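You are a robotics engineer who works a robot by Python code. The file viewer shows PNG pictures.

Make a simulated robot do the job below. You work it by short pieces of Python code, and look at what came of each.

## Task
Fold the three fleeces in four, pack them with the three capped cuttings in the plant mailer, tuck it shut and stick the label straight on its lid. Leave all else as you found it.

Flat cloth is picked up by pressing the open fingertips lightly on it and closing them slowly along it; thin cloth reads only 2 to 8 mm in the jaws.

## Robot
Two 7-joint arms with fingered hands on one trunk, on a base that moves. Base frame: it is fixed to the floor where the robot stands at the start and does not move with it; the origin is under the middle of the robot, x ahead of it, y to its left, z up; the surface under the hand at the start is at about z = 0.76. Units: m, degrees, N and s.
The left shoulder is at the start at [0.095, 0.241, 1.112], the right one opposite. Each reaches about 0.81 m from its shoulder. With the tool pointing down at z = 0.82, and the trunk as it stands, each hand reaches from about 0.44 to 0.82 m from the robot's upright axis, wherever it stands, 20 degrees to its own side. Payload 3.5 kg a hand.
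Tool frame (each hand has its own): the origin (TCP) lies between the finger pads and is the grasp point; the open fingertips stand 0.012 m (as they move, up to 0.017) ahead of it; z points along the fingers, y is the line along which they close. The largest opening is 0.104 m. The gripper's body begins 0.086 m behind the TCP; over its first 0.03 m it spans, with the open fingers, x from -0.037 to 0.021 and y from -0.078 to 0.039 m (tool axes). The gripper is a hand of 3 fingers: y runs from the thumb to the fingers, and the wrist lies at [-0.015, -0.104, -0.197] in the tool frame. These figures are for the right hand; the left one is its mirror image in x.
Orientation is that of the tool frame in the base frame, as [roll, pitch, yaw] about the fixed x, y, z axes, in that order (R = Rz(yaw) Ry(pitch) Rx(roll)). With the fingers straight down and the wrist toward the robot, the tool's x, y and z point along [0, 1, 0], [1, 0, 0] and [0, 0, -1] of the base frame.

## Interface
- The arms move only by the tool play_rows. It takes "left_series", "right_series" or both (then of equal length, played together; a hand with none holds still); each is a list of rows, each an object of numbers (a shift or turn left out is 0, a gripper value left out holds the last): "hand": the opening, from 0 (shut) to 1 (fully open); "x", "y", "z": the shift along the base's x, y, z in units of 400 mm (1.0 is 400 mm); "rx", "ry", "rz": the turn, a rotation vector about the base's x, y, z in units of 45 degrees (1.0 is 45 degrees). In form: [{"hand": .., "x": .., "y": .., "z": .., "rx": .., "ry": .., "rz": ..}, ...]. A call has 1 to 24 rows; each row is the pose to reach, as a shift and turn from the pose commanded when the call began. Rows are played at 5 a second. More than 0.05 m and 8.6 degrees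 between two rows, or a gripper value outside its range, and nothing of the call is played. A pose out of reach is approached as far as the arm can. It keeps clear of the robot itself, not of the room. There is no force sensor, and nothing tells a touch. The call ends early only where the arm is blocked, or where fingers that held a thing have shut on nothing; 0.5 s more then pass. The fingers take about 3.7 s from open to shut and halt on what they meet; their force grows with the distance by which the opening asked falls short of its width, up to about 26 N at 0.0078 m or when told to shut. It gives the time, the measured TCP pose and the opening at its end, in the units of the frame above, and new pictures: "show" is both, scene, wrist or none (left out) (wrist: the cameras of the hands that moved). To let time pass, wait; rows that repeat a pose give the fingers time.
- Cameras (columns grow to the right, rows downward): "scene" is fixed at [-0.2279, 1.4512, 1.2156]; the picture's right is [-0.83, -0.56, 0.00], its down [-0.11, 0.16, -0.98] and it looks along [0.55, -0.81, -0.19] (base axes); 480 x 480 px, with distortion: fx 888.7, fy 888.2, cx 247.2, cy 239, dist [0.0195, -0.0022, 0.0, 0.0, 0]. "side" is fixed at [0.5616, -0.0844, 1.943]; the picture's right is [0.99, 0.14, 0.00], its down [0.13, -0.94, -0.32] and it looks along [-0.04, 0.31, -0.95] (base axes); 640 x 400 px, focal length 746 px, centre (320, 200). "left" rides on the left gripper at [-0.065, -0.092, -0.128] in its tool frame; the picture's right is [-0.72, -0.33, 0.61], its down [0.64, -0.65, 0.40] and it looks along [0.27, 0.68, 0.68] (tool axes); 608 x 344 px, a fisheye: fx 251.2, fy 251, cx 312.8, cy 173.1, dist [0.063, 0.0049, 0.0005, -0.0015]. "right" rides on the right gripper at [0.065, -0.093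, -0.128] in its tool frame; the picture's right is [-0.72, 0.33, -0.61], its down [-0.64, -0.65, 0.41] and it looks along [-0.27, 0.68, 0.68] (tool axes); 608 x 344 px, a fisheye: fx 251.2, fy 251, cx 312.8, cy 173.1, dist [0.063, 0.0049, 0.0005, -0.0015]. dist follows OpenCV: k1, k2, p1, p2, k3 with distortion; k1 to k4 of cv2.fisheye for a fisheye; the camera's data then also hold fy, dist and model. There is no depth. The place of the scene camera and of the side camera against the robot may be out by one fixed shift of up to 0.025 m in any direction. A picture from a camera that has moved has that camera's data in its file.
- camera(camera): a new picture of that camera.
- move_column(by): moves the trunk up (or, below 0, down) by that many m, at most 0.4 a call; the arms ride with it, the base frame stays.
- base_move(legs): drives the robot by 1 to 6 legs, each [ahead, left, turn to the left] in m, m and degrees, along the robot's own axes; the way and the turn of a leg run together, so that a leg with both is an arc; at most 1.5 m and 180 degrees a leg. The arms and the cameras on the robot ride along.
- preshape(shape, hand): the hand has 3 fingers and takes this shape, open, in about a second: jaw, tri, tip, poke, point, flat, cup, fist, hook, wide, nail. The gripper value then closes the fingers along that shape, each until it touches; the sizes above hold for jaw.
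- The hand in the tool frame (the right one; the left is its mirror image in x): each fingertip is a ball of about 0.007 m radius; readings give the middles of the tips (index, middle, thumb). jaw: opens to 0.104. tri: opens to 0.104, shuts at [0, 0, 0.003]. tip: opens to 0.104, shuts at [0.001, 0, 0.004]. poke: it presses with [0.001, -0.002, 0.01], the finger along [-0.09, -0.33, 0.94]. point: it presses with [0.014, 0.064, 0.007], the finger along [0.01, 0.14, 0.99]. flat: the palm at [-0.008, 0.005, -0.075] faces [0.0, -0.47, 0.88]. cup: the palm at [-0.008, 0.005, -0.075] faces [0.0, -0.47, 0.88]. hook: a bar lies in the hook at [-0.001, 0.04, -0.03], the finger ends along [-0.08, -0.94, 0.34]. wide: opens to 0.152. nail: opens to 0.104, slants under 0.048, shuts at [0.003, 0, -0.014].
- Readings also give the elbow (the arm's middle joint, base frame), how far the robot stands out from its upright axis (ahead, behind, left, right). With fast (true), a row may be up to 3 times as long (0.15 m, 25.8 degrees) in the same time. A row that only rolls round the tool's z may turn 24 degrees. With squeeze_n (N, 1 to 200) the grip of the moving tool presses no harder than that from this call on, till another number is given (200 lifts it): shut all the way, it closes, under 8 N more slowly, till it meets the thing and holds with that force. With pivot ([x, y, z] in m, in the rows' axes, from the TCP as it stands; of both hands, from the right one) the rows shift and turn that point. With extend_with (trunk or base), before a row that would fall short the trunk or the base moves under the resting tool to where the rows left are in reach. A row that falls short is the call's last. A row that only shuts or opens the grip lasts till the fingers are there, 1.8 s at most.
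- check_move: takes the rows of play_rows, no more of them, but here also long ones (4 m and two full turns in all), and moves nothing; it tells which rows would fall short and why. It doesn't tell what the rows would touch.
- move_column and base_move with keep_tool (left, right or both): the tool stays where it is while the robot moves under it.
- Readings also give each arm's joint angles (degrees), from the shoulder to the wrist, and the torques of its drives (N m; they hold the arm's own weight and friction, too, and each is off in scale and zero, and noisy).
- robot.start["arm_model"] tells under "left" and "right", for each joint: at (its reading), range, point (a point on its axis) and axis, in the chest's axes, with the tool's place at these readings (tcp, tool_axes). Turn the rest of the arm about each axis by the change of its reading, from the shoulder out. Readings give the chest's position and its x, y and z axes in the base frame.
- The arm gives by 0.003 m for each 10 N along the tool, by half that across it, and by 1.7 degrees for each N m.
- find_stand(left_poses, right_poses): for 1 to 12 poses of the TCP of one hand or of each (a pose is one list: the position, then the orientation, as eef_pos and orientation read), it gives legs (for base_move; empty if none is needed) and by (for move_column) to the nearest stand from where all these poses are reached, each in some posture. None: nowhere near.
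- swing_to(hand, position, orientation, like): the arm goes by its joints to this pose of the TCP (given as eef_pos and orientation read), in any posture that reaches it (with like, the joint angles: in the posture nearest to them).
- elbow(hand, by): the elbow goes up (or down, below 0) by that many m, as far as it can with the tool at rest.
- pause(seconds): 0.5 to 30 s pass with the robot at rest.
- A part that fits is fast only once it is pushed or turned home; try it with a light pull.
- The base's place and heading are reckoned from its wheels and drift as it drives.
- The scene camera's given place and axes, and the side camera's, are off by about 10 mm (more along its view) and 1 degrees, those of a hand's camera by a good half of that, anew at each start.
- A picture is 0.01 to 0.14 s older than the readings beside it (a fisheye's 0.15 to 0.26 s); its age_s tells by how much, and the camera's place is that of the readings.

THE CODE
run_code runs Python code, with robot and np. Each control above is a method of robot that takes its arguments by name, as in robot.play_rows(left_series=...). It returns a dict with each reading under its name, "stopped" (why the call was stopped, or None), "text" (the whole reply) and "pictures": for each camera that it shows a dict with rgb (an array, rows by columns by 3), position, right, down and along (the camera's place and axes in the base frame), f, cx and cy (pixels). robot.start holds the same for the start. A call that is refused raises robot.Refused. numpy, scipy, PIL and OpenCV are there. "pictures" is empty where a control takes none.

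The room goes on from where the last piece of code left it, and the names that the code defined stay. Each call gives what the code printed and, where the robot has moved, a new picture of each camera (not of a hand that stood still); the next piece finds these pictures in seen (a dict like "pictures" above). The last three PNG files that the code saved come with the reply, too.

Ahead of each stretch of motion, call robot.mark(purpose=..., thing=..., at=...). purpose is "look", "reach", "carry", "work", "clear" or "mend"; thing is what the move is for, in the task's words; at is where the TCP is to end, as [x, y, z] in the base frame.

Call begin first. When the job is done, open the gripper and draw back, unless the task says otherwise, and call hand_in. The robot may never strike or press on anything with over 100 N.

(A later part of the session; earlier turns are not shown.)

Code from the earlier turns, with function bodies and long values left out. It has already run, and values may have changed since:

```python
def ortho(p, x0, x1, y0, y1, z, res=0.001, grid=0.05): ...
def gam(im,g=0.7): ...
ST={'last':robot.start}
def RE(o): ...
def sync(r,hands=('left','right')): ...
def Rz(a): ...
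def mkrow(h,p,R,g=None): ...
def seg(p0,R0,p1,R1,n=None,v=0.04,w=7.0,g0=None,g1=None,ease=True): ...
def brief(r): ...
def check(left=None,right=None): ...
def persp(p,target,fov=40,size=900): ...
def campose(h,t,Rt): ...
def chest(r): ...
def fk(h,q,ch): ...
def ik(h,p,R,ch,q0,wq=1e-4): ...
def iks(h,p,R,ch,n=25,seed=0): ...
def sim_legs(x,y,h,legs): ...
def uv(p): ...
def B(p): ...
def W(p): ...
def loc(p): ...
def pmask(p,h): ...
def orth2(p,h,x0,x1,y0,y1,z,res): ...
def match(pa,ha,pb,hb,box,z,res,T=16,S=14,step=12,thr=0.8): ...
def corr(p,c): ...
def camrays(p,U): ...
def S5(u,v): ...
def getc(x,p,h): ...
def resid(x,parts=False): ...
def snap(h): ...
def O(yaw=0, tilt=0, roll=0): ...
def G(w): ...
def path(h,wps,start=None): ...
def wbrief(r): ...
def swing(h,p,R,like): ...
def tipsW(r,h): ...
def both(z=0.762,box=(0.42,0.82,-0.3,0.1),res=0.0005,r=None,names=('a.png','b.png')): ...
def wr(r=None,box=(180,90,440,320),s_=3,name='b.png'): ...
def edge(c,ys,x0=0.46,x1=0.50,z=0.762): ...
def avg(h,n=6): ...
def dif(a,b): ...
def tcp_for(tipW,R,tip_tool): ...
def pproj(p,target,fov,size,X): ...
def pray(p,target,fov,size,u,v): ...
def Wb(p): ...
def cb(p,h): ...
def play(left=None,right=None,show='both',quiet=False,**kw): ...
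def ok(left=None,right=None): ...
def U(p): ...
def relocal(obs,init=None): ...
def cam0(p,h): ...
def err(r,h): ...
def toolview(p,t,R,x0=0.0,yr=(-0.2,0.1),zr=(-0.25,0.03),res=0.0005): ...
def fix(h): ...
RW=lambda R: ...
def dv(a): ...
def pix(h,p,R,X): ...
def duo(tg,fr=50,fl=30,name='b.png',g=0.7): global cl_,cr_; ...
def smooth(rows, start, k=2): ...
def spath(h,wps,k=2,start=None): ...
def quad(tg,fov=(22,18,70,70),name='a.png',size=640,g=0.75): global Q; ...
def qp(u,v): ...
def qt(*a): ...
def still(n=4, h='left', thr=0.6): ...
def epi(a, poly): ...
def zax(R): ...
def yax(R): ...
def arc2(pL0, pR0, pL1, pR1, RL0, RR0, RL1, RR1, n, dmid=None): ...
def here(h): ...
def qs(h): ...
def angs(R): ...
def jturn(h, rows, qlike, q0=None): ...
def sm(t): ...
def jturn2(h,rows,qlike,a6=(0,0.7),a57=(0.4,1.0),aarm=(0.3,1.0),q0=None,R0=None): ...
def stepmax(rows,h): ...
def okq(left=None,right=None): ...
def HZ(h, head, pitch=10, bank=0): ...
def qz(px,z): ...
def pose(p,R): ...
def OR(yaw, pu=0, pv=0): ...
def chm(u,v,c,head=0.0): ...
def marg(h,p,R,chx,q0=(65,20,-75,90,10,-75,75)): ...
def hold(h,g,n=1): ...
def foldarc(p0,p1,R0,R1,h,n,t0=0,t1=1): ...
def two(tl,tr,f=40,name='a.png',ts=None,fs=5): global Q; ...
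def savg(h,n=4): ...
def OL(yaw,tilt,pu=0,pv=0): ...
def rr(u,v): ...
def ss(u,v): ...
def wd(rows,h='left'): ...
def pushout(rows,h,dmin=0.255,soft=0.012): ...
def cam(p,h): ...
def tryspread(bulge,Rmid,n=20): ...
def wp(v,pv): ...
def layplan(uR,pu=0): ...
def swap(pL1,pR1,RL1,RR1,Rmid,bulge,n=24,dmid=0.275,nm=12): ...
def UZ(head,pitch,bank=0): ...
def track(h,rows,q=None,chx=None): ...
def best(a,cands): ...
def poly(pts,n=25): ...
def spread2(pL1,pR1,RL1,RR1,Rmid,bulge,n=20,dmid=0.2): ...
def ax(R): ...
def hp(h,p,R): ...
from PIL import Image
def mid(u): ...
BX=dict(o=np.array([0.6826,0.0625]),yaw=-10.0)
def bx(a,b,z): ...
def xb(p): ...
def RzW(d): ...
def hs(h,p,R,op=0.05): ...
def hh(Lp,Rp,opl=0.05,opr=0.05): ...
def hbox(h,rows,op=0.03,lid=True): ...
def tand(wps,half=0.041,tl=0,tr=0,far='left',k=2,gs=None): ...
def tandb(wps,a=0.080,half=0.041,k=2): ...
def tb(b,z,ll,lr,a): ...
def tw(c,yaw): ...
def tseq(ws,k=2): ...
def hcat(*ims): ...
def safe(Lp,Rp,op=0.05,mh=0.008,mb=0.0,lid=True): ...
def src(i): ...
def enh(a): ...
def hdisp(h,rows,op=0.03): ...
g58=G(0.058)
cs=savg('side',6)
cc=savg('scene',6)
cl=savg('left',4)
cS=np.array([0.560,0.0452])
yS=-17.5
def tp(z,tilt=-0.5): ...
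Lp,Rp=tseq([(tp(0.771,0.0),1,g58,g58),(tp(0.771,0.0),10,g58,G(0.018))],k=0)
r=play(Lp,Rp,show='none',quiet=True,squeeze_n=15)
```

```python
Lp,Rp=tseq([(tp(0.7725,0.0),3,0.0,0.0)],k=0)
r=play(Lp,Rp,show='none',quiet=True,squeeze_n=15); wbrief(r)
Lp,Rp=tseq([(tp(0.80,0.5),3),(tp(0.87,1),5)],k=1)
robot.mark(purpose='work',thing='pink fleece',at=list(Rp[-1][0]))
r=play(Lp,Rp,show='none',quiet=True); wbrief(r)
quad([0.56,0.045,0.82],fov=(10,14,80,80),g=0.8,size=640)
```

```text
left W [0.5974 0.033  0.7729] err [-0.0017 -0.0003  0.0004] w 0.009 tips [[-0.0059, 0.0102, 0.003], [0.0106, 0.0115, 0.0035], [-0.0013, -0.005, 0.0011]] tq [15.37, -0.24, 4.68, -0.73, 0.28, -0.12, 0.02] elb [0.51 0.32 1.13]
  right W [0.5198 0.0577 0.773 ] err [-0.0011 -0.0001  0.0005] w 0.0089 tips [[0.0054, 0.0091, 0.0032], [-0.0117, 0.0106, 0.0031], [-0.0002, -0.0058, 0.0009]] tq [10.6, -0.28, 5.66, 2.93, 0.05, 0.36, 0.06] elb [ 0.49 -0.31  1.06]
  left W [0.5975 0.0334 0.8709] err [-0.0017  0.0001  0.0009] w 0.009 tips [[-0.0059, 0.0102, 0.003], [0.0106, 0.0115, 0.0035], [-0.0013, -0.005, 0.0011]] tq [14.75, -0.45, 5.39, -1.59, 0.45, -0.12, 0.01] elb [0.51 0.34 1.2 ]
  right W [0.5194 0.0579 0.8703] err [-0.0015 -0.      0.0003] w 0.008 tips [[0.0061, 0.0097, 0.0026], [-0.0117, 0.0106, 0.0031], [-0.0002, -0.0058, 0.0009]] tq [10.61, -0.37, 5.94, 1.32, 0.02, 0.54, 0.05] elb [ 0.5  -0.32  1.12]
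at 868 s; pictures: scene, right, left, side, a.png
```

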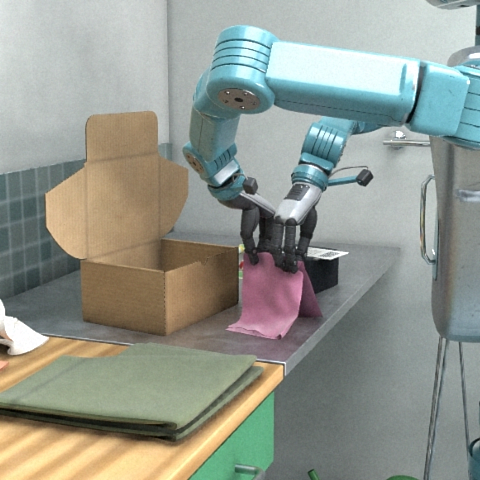

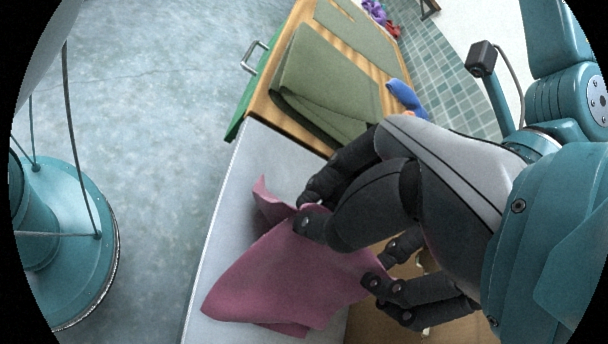

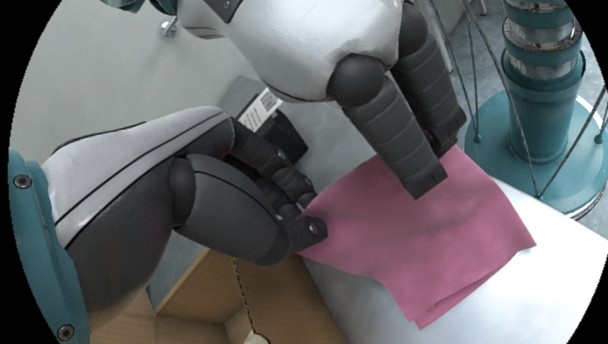

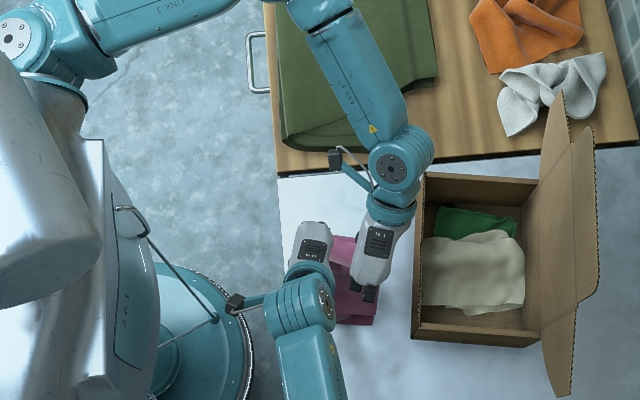

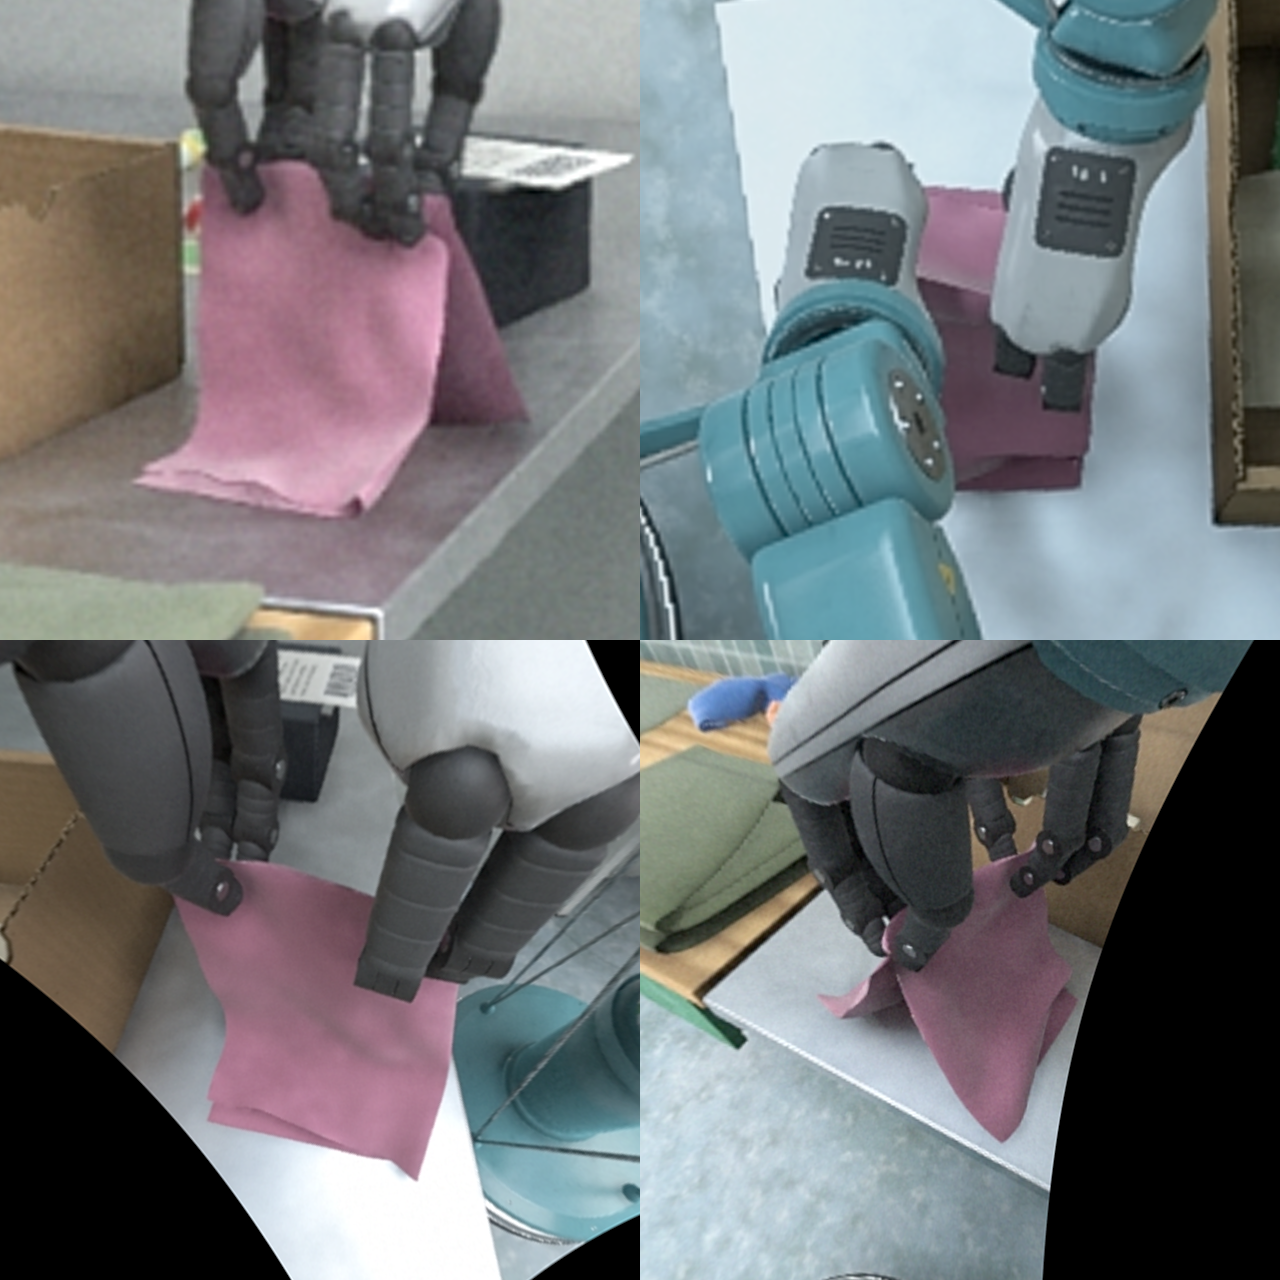

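```python
Lp,Rp=tseq([(tw([0.562,0.045,0.96],-15),4),(tw([0.575,0.05,1.035],-11),5)],k=1)
safe(Lp,Rp,0.01)
robot.mark(purpose='carry',thing='pink fleece',at=list(B(bx(0.04,0.0,0.80))))
r=play(Lp,Rp,show='none',quiet=True)
r=robot.base_move(legs=[[0.085,0,0]]); print(r['stopped'],r['robot x, y, heading']); sync(r); ST['last']=r; wbrief(r)
quad([0.68,0.05,0.93],fov=(13,16,90,90),g=0.8,size=700)
```

```text
ok (True, '') hh 0.026 box 0.062
None [0.1908, 0.0608, 13.1]
  left W [0.6974 0.0431 1.0354] err [0. 0. 0.] w 0.009 tips [[-0.0059, 0.0102, 0.003], [0.0106, 0.0115, 0.0035], [-0.0006, -0.0051, 0.0011]] tq [14.84, 0.1, 5.39, -2.71, 0.51, -0.2, 0.03] elb [0.56 0.36 1.28]
  right W [0.617  0.0585 1.0348] err [0. 0. 0.] w 0.008 tips [[0.0061, 0.0097, 0.0026], [-0.0117, 0.0106, 0.0031], [-0.0002, -0.0058, 0.0009]] tq [11.39, -0.39, 6.48, -0.75, 0.28, 0.5, 0.03] elb [ 0.58 -0.33  1.21]
at 874 s; pictures: scene, right, left, side, a.png
```

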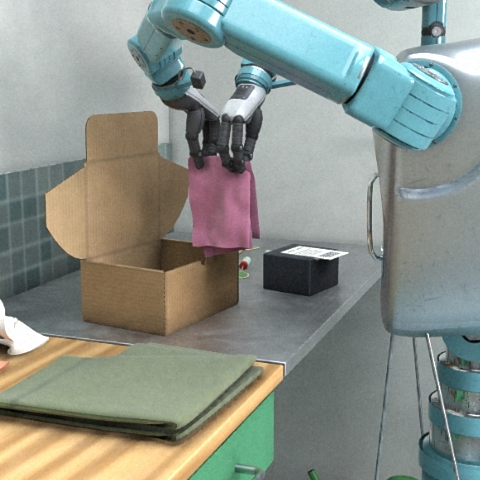

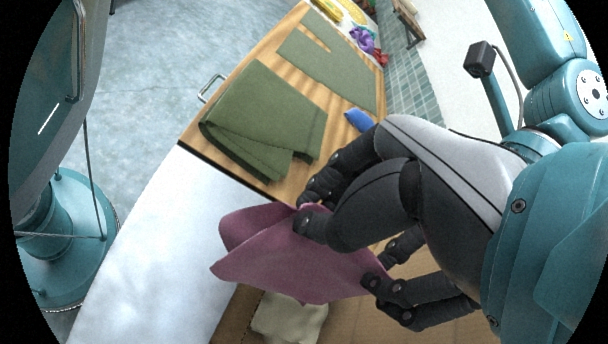

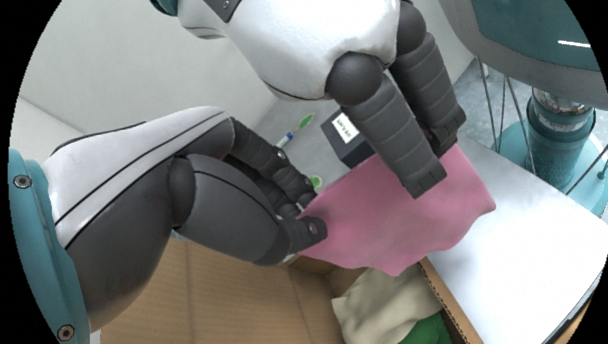

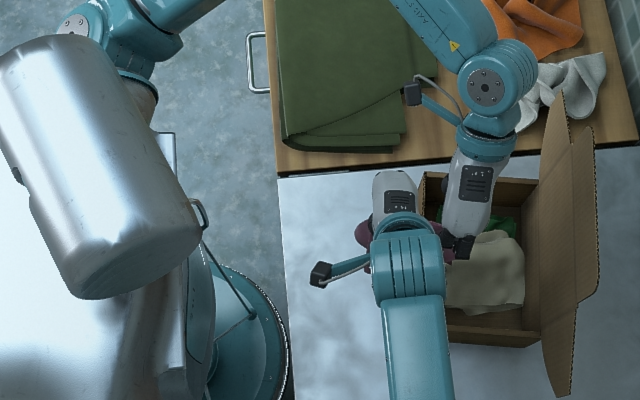

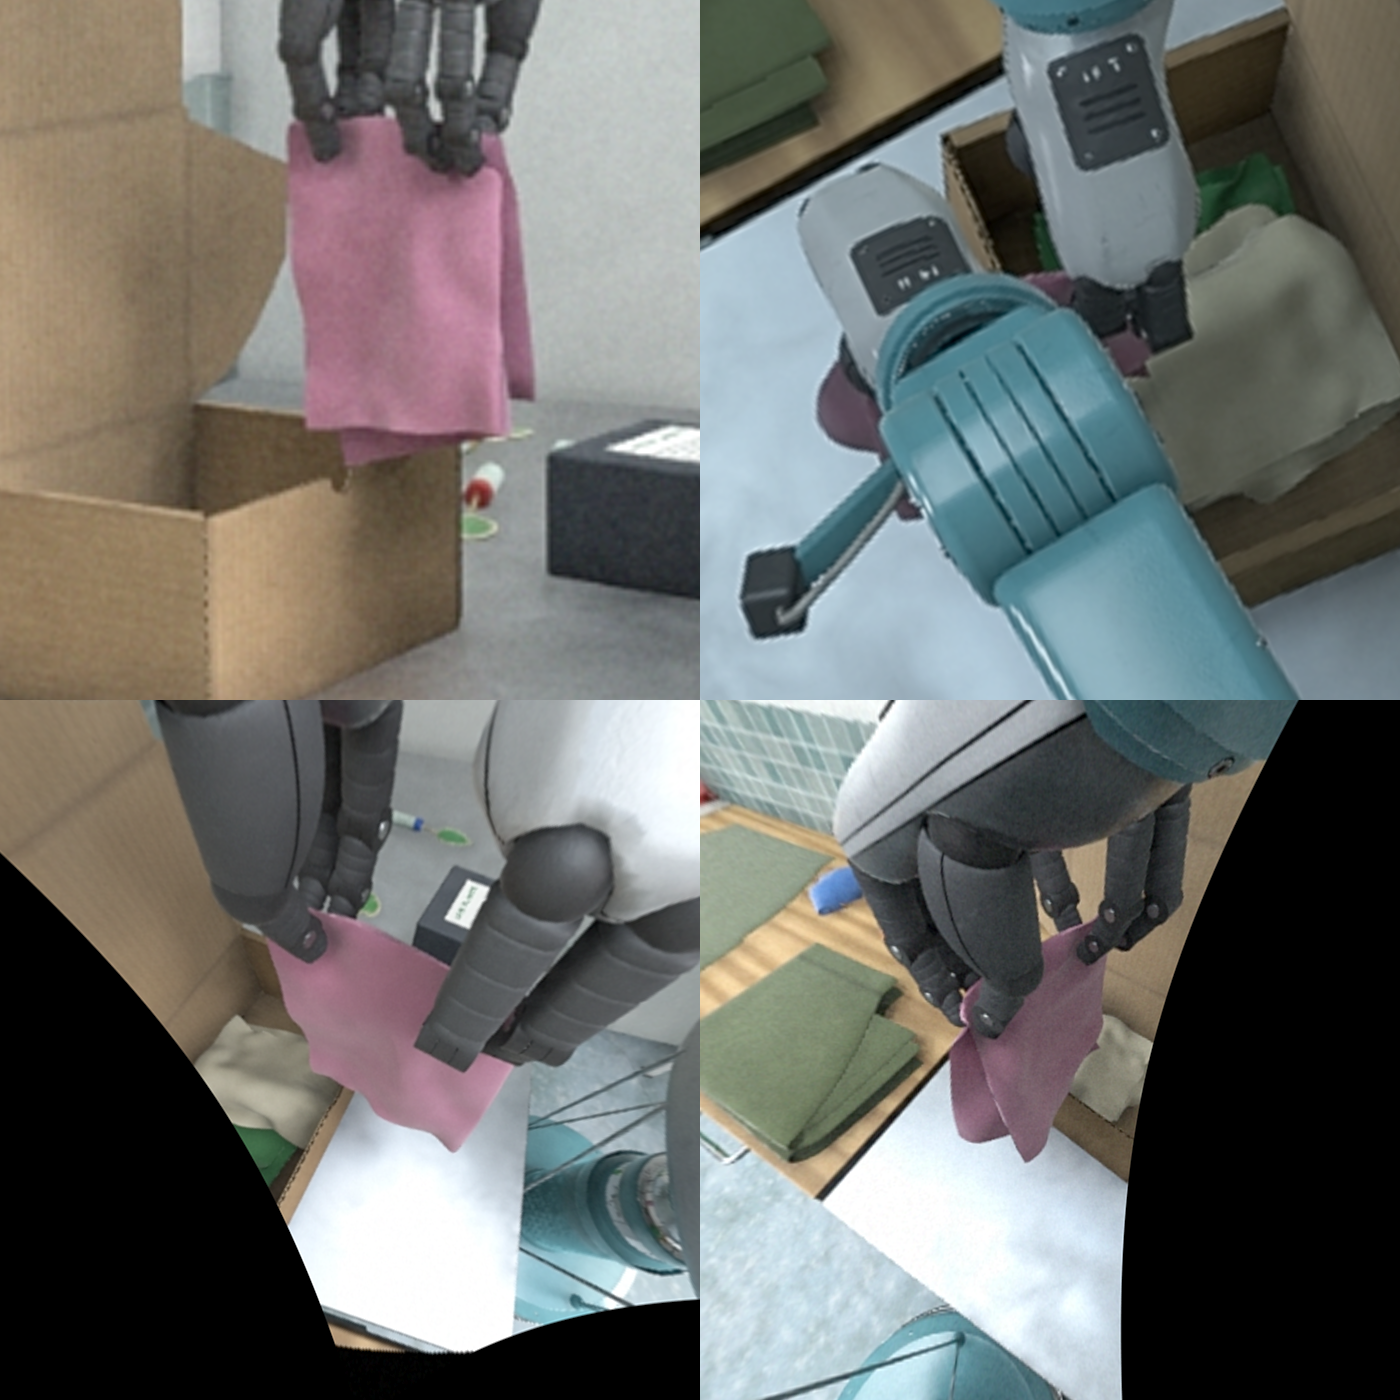

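```python
for px in ((278,1222),(318,1135),(340,1092)): print('L rim',xb(qz(px,0.87)).round(4))
for px in ((1075,1092),(1130,1135)): print('R rim',xb(qz(px,0.87)).round(4))
print('side FL',xb(qz((943,137),0.87)).round(4),'BL',xb(qz((1286,12),0.87)).round(4))
for n,px in dict(nearL=((510,433),(453,1152)),nearR=((533,400),(1030,1160)),farL=((305,428),(313,1070))).items():
    p,e=qt(*px); print(n,xb(p).round(3),e)
for b in (0.015,0.025,0.035,-0.025,-0.035):
    Lp,Rp=tseq([(tb(b,0.797,9,3,0.083),2)],k=0); print(b,hbox('left',Lp[-1:],0.01),hbox('right',Rp[-1:],0.01),hbox('left',Lp[-1:],0.05),hbox('right',Rp[-1:],0.05),wd(Lp[-1:]))
```

```text
L rim [-0.0022  0.1116  0.87  ]
L rim [0.0011 0.0427 0.87  ]
L rim [0.0013 0.0024 0.87  ]
R rim [ 0.0093 -0.0369  0.87  ]
R rim [ 0.006  -0.1014  0.87  ]
side FL [-0.0004  0.1175  0.87  ] BL [0.1712 0.1156 0.87  ]
nearL [-0.101  0.012  0.901] [0.006, 0.006]
nearR [-0.078 -0.057  0.906] [0.0029, 0.0029]
farL [ 0.023 -0.001  0.889] [0.0036, 0.0036]
0.015 [0.008] [0.012] [0.008] [0.012] [0.543]
0.025 [0.008] [0.012] [0.008] [0.012] [0.543]
0.035 [0.008] [0.012] [0.008] [0.009] [0.543]
-0.025 [0.008] [0.012] [0.008] [0.012] [0.545]
-0.035 [0.008] [0.012] [0.008] [0.008] [0.546]
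at 874 s; pictures: none, as the robot has not moved
```

```python
Lp,Rp=tseq([(tb(-0.02,1.055,3,1,0.0),2),(tb(-0.035,1.05,9,3,0.075),4),(tb(-0.04,1.0,9,3,0.083),3),(tb(-0.075,0.972,9,3,0.083),3),(tb(-0.088,0.955,9,3,0.083),2)],k=1)
safe(Lp,Rp,0.01); print(wd(Lp).max())
robot.mark(purpose='carry',thing='pink fleece',at=list(B(bx(0.042,0.036,0.797))))
r=play(Lp,Rp,show='none',quiet=True); wbrief(r)
quad(bx(0.08,-0.07,0.85),fov=(12,14,80,90),g=0.7,size=700)
```

```text
ok (True, '') hh 0.015 box 0.016
0.532
  left W [ 0.7892 -0.0456  0.9555] err [-0.0003 -0.      0.0005] w 0.0089 tips [[-0.0059, 0.0102, 0.003], [0.0106, 0.0115, 0.0035], [-0.0006, -0.0051, 0.0011]] tq [16.75, 1.36, 4.77, -2.49, 0.33, -0.55, -0.02] elb [0.6  0.25 1.21]
  right W [ 0.7084 -0.0311  0.955 ] err [-0.0003  0.0003  0.    ] w 0.008 tips [[0.0061, 0.0097, 0.0026], [-0.0117, 0.0106, 0.0031], [-0.0002, -0.0058, 0.0009]] tq [12.22, -1.26, 6.65, 0.69, 0.54, 0.35, 0.12] elb [ 0.56 -0.38  1.15]
at 879 s; pictures: scene, right, left, side, a.png
```

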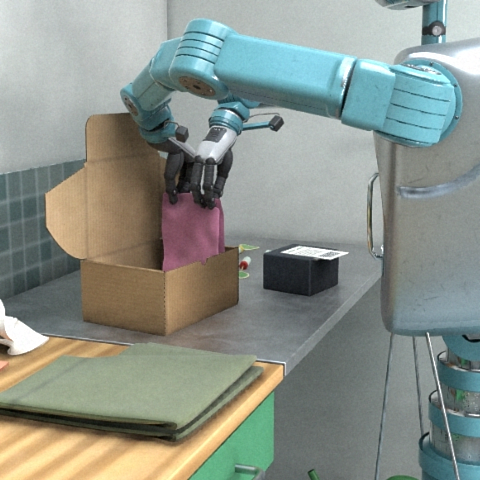

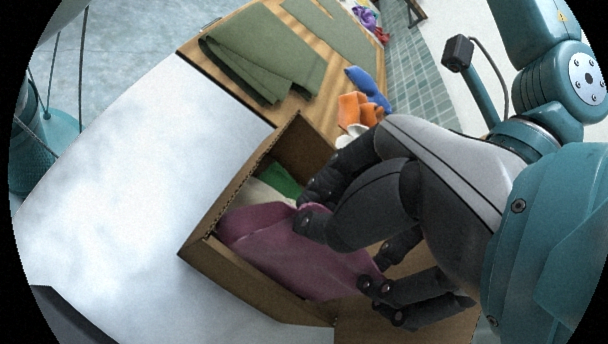

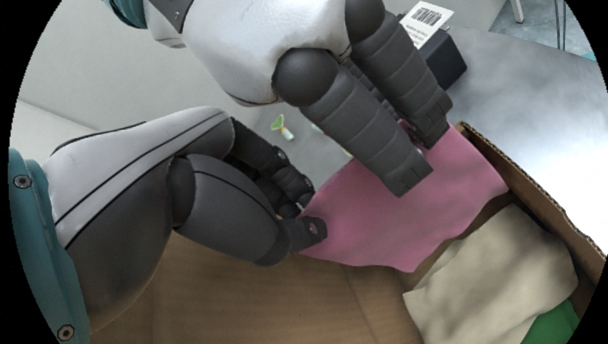

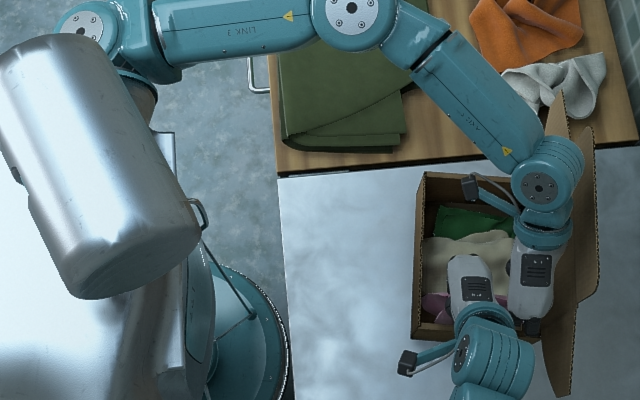

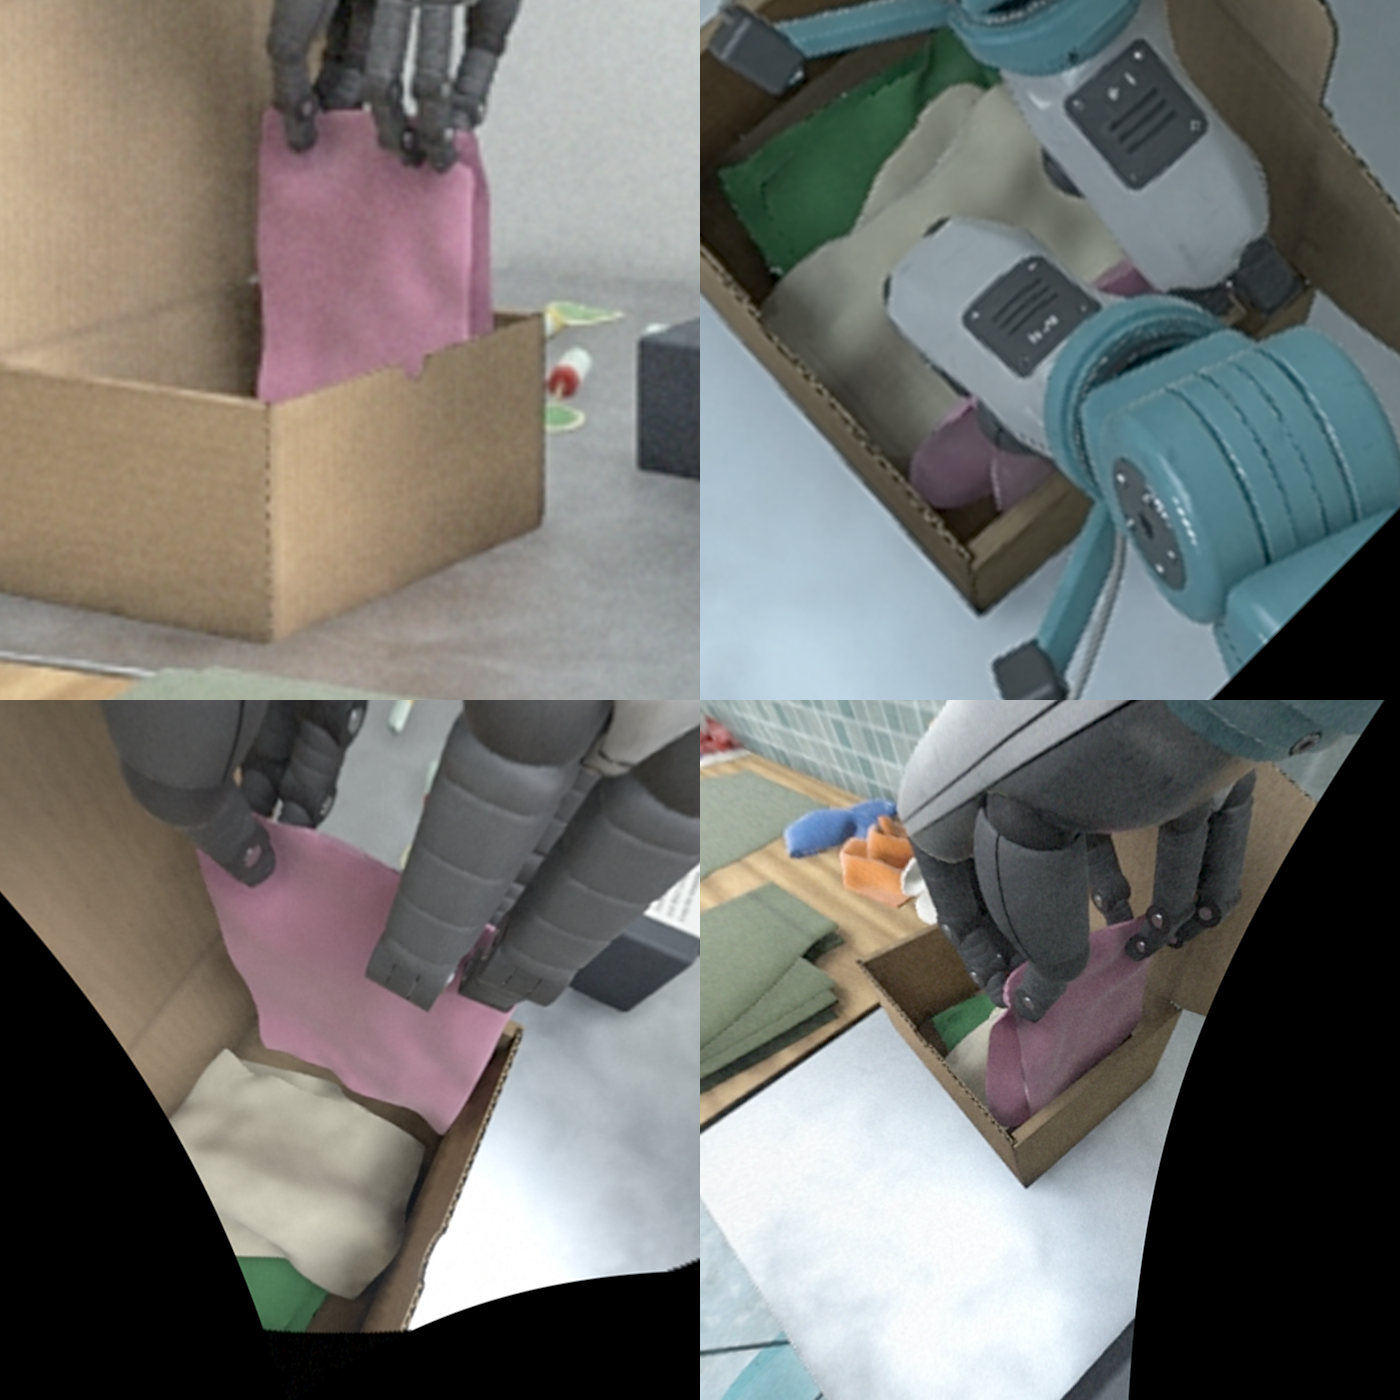

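```python
Lp,Rp=tseq([(tb(-0.084,0.932,9,3,0.085),2),(tb(-0.055,0.905,9,3,0.085),3),(tb(-0.015,0.866,9,3,0.085),4),(tb(0.020,0.826,9,3,0.084),4),(tb(0.035,0.798,9,3,0.083),4)],k=2)
print(hbox('left',Lp,0.01),hbox('right',Rp,0.01))
safe(Lp,Rp,0.01,mb=0.004)
robot.mark(purpose='carry',thing='pink fleece',at=list(Rp[-1][0]))
r=play(Lp,Rp,show='none',quiet=True); wbrief(r)
quad(bx(0.08,-0.01,0.79),fov=(12,14,85,85),g=0.65,size=700)
```

```text
[0.012 0.008 0.006 0.006 0.006 0.006 0.006 0.006 0.006 0.006 0.006 0.006
 0.007 0.007 0.007 0.007 0.008] [0.062 0.052 0.044 0.041 0.038 0.032 0.028 0.023 0.018 0.017 0.015 0.014
 0.013 0.013 0.013 0.013 0.012]
ok (True, '') hh 0.015 box 0.006
  left W [0.8103 0.0755 0.7988] err [-0.0005 -0.0001  0.0008] w 0.0089 tips [[-0.0059, 0.0102, 0.003], [0.0106, 0.0115, 0.0035], [-0.0006, -0.0051, 0.0011]] tq [17.15, -0.49, 4.01, -1.4, 0.24, -0.43, 0.03] elb [0.6  0.32 1.11]
  right W [0.7301 0.0895 0.7985] err [ 0.0001 -0.0002  0.0005] w 0.008 tips [[0.0061, 0.0097, 0.0026], [-0.0117, 0.0106, 0.0031], [-0.0002, -0.0058, 0.0009]] tq [12.02, -1.11, 5.31, 2.06, 0.35, 0.31, 0.14] elb [ 0.59 -0.26  1.06]
at 885 s; pictures: scene, right, left, side, a.png
```

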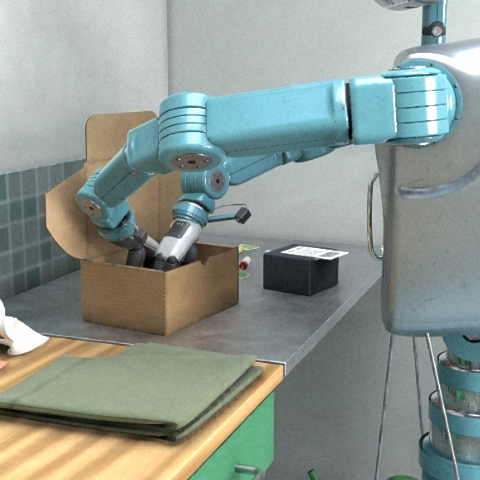

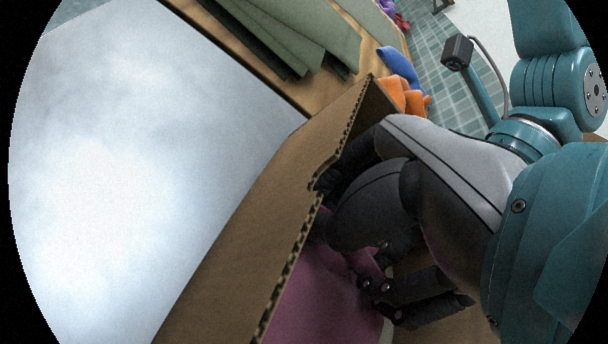

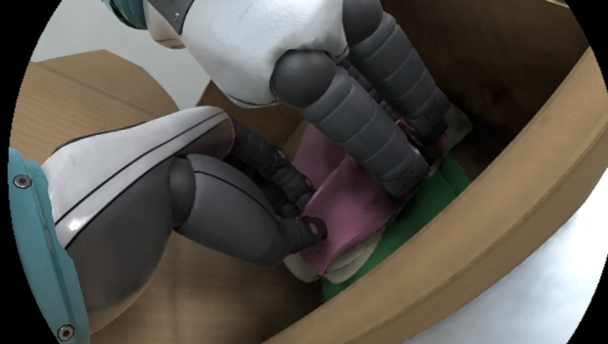

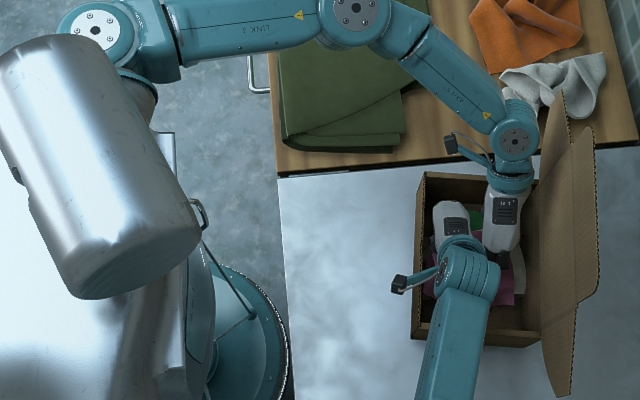

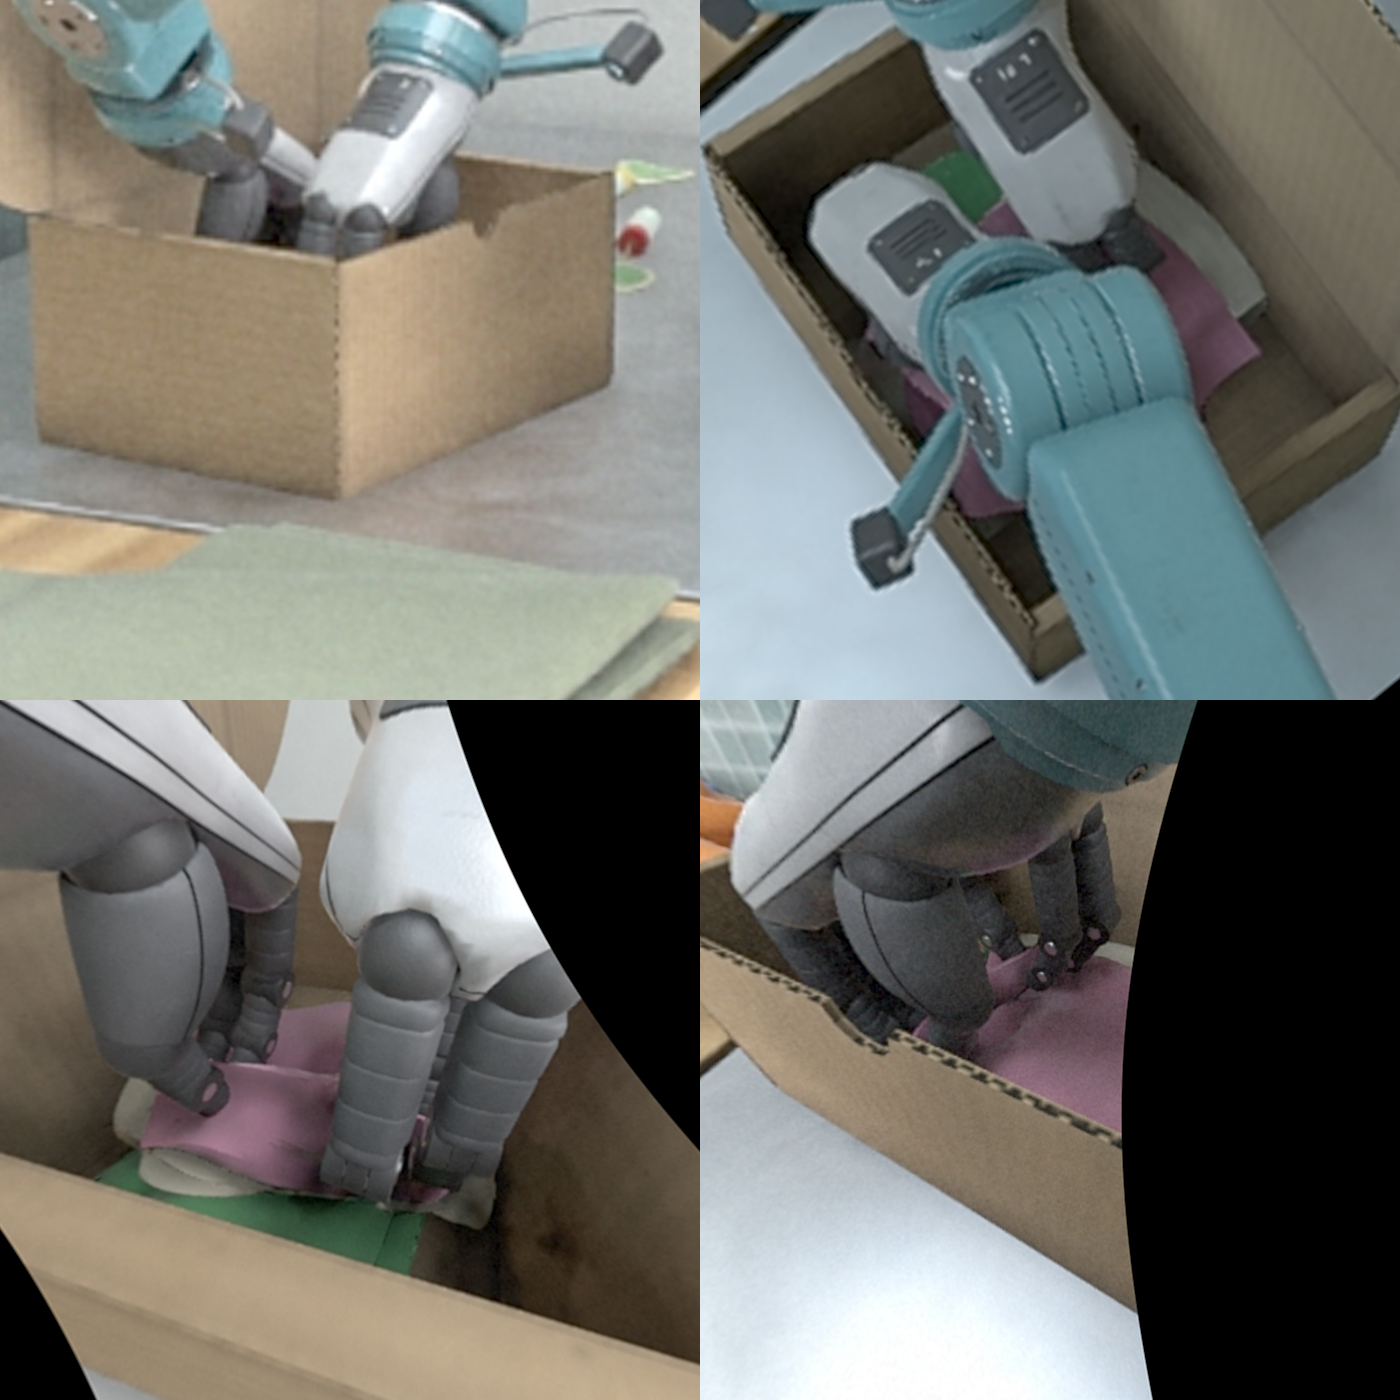

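```python
for px in ((140,1147),(240,1178),(330,1192),(443,1195)): print('bulge',xb(qz(px,0.785)).round(3))
print('ridge',xb(qz((300,1066),0.812)).round(3))
for px in ((1258,355),(1205,400),(1020,512),(975,516)): print('hem',xb(qz(px,0.778)).round(3))
print('hem Lcam',xb(qz((330,1003),0.778)).round(3))
cl=savg('left',6); cr=savg('right',6)
Image.fromarray(np.hstack([gam(persp(cl,bx(0.10,0.045,0.79),50,900),0.6),gam(persp(cr,bx(0.09,0.0,0.79),60,900),0.55)])).save('a.png')
def tb2(b,z,tl,tr,a=0.083,ll=9,lr=3): return dict(p=bx(a+0.041,b,z),R=RzW(BX['yaw'])*OL(-90,tl,ll,0)),dict(p=bx(a-0.041,b,z),R=RzW(BX['yaw'])*OL(90,tr,lr,0))
for b,z,tl,tr in ((0.055,0.812,-8,14),(0.06,0.81,-10,18),(0.065,0.81,-12,22),(0.07,0.81,-14,26)):
    Lq,Rq=tseq([(tb2(b,z,tl,tr),2)],k=0); print(b,hbox('left',Lq[-1:],0.01),hbox('right',Rq[-1:],0.01),hbox('right',Rq[-1:],0.025),hh(Lq,Rq,0.01,0.01))
```

```text
bulge [0.144 0.064 0.785]
bulge [0.1   0.066 0.785]
bulge [0.067 0.062 0.785]
bulge [0.028 0.052 0.785]
ridge [0.088 0.03  0.812]
hem [ 0.154 -0.059  0.778]
hem [ 0.124 -0.063  0.778]
hem [ 0.032 -0.059  0.778]
hem [ 0.015 -0.05   0.778]
hem Lcam [ 0.109 -0.066  0.778]
0.055 [0.004] [0.008] [0.004] [0.015 0.016]
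0.06 [0.001] [0.006] [0.002] [0.016 0.016]
0.065 [-0.002] [0.004] [0.] [0.016 0.017]
0.07 [-0.006] [0.002] [-0.002] [0.016 0.018]
at 888 s; pictures: a.png
```

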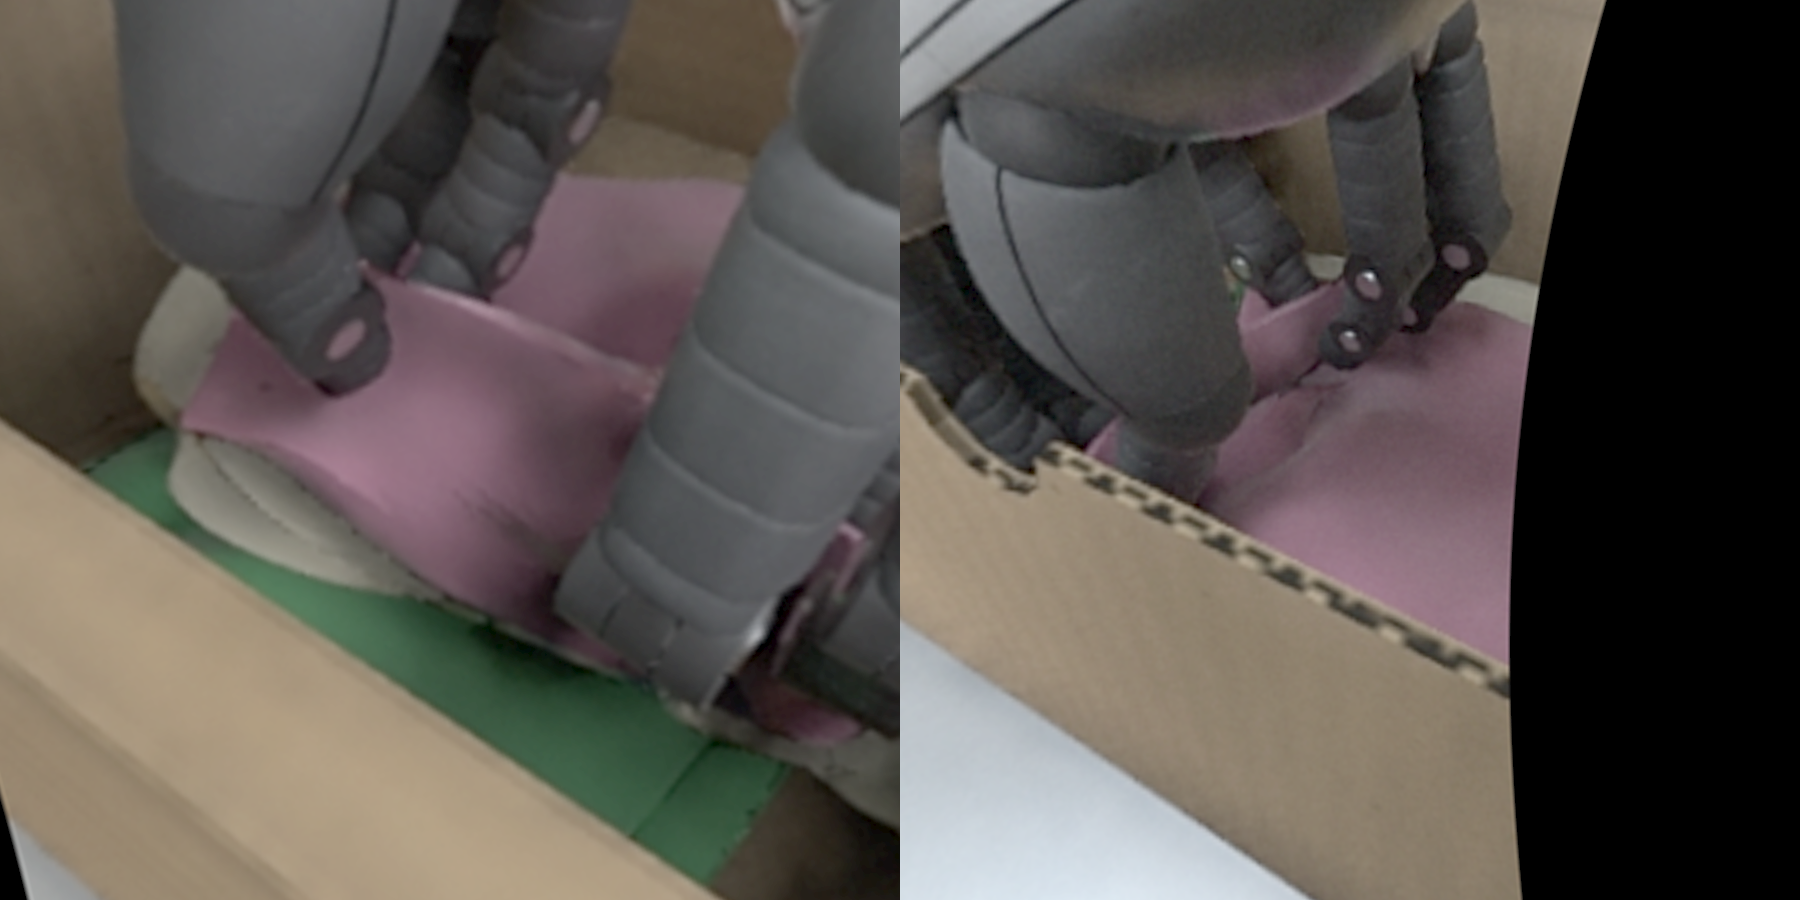

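```python
Lp,Rp=tseq([(tb2(0.046,0.830,-3,7),5)],k=0)
print(hbox('left',Lp,0.01),hbox('right',Rp,0.01),hbox('right',Rp,0.03))
safe(Lp,Rp,0.01,mb=0.003)
robot.mark(purpose='work',thing='pink fleece',at=list(Rp[-1][0]))
r=play(Lp,Rp,show='none',quiet=True); wbrief(r)
cl=savg('left',4); cr=savg('right',4)
Image.fromarray(np.hstack([gam(persp(cl,bx(0.09,0.03,0.80),60,900),0.6),gam(persp(cr,bx(0.09,0.0,0.80),60,900),0.55)])).save('a.png')
```

```text
[0.008 0.008 0.008 0.009 0.009] [0.012 0.012 0.012 0.012 0.012] [0.012 0.011 0.01  0.008 0.007]
ok (True, '') hh 0.015 box 0.008
  left W [0.8124 0.0865 0.83  ] err [-0.0004  0.0002  0.    ] w 0.0089 tips [[-0.0059, 0.0102, 0.003], [0.0106, 0.0115, 0.0035], [-0.0006, -0.0051, 0.0011]] tq [17.66, 0.18, 4.84, -1.71, 0.41, -0.21, 0.01] elb [0.6  0.32 1.14]
  right W [0.732  0.0999 0.8299] err [ 0.0002 -0.0006 -0.0001] w 0.008 tips [[0.0061, 0.0097, 0.0026], [-0.0117, 0.0106, 0.0031], [-0.0002, -0.0058, 0.0009]] tq [12.54, -1.95, 6.45, 1.79, 0.49, 0.5, 0.03] elb [ 0.59 -0.27  1.07]
at 890 s; pictures: scene, right, left, side, a.png
```

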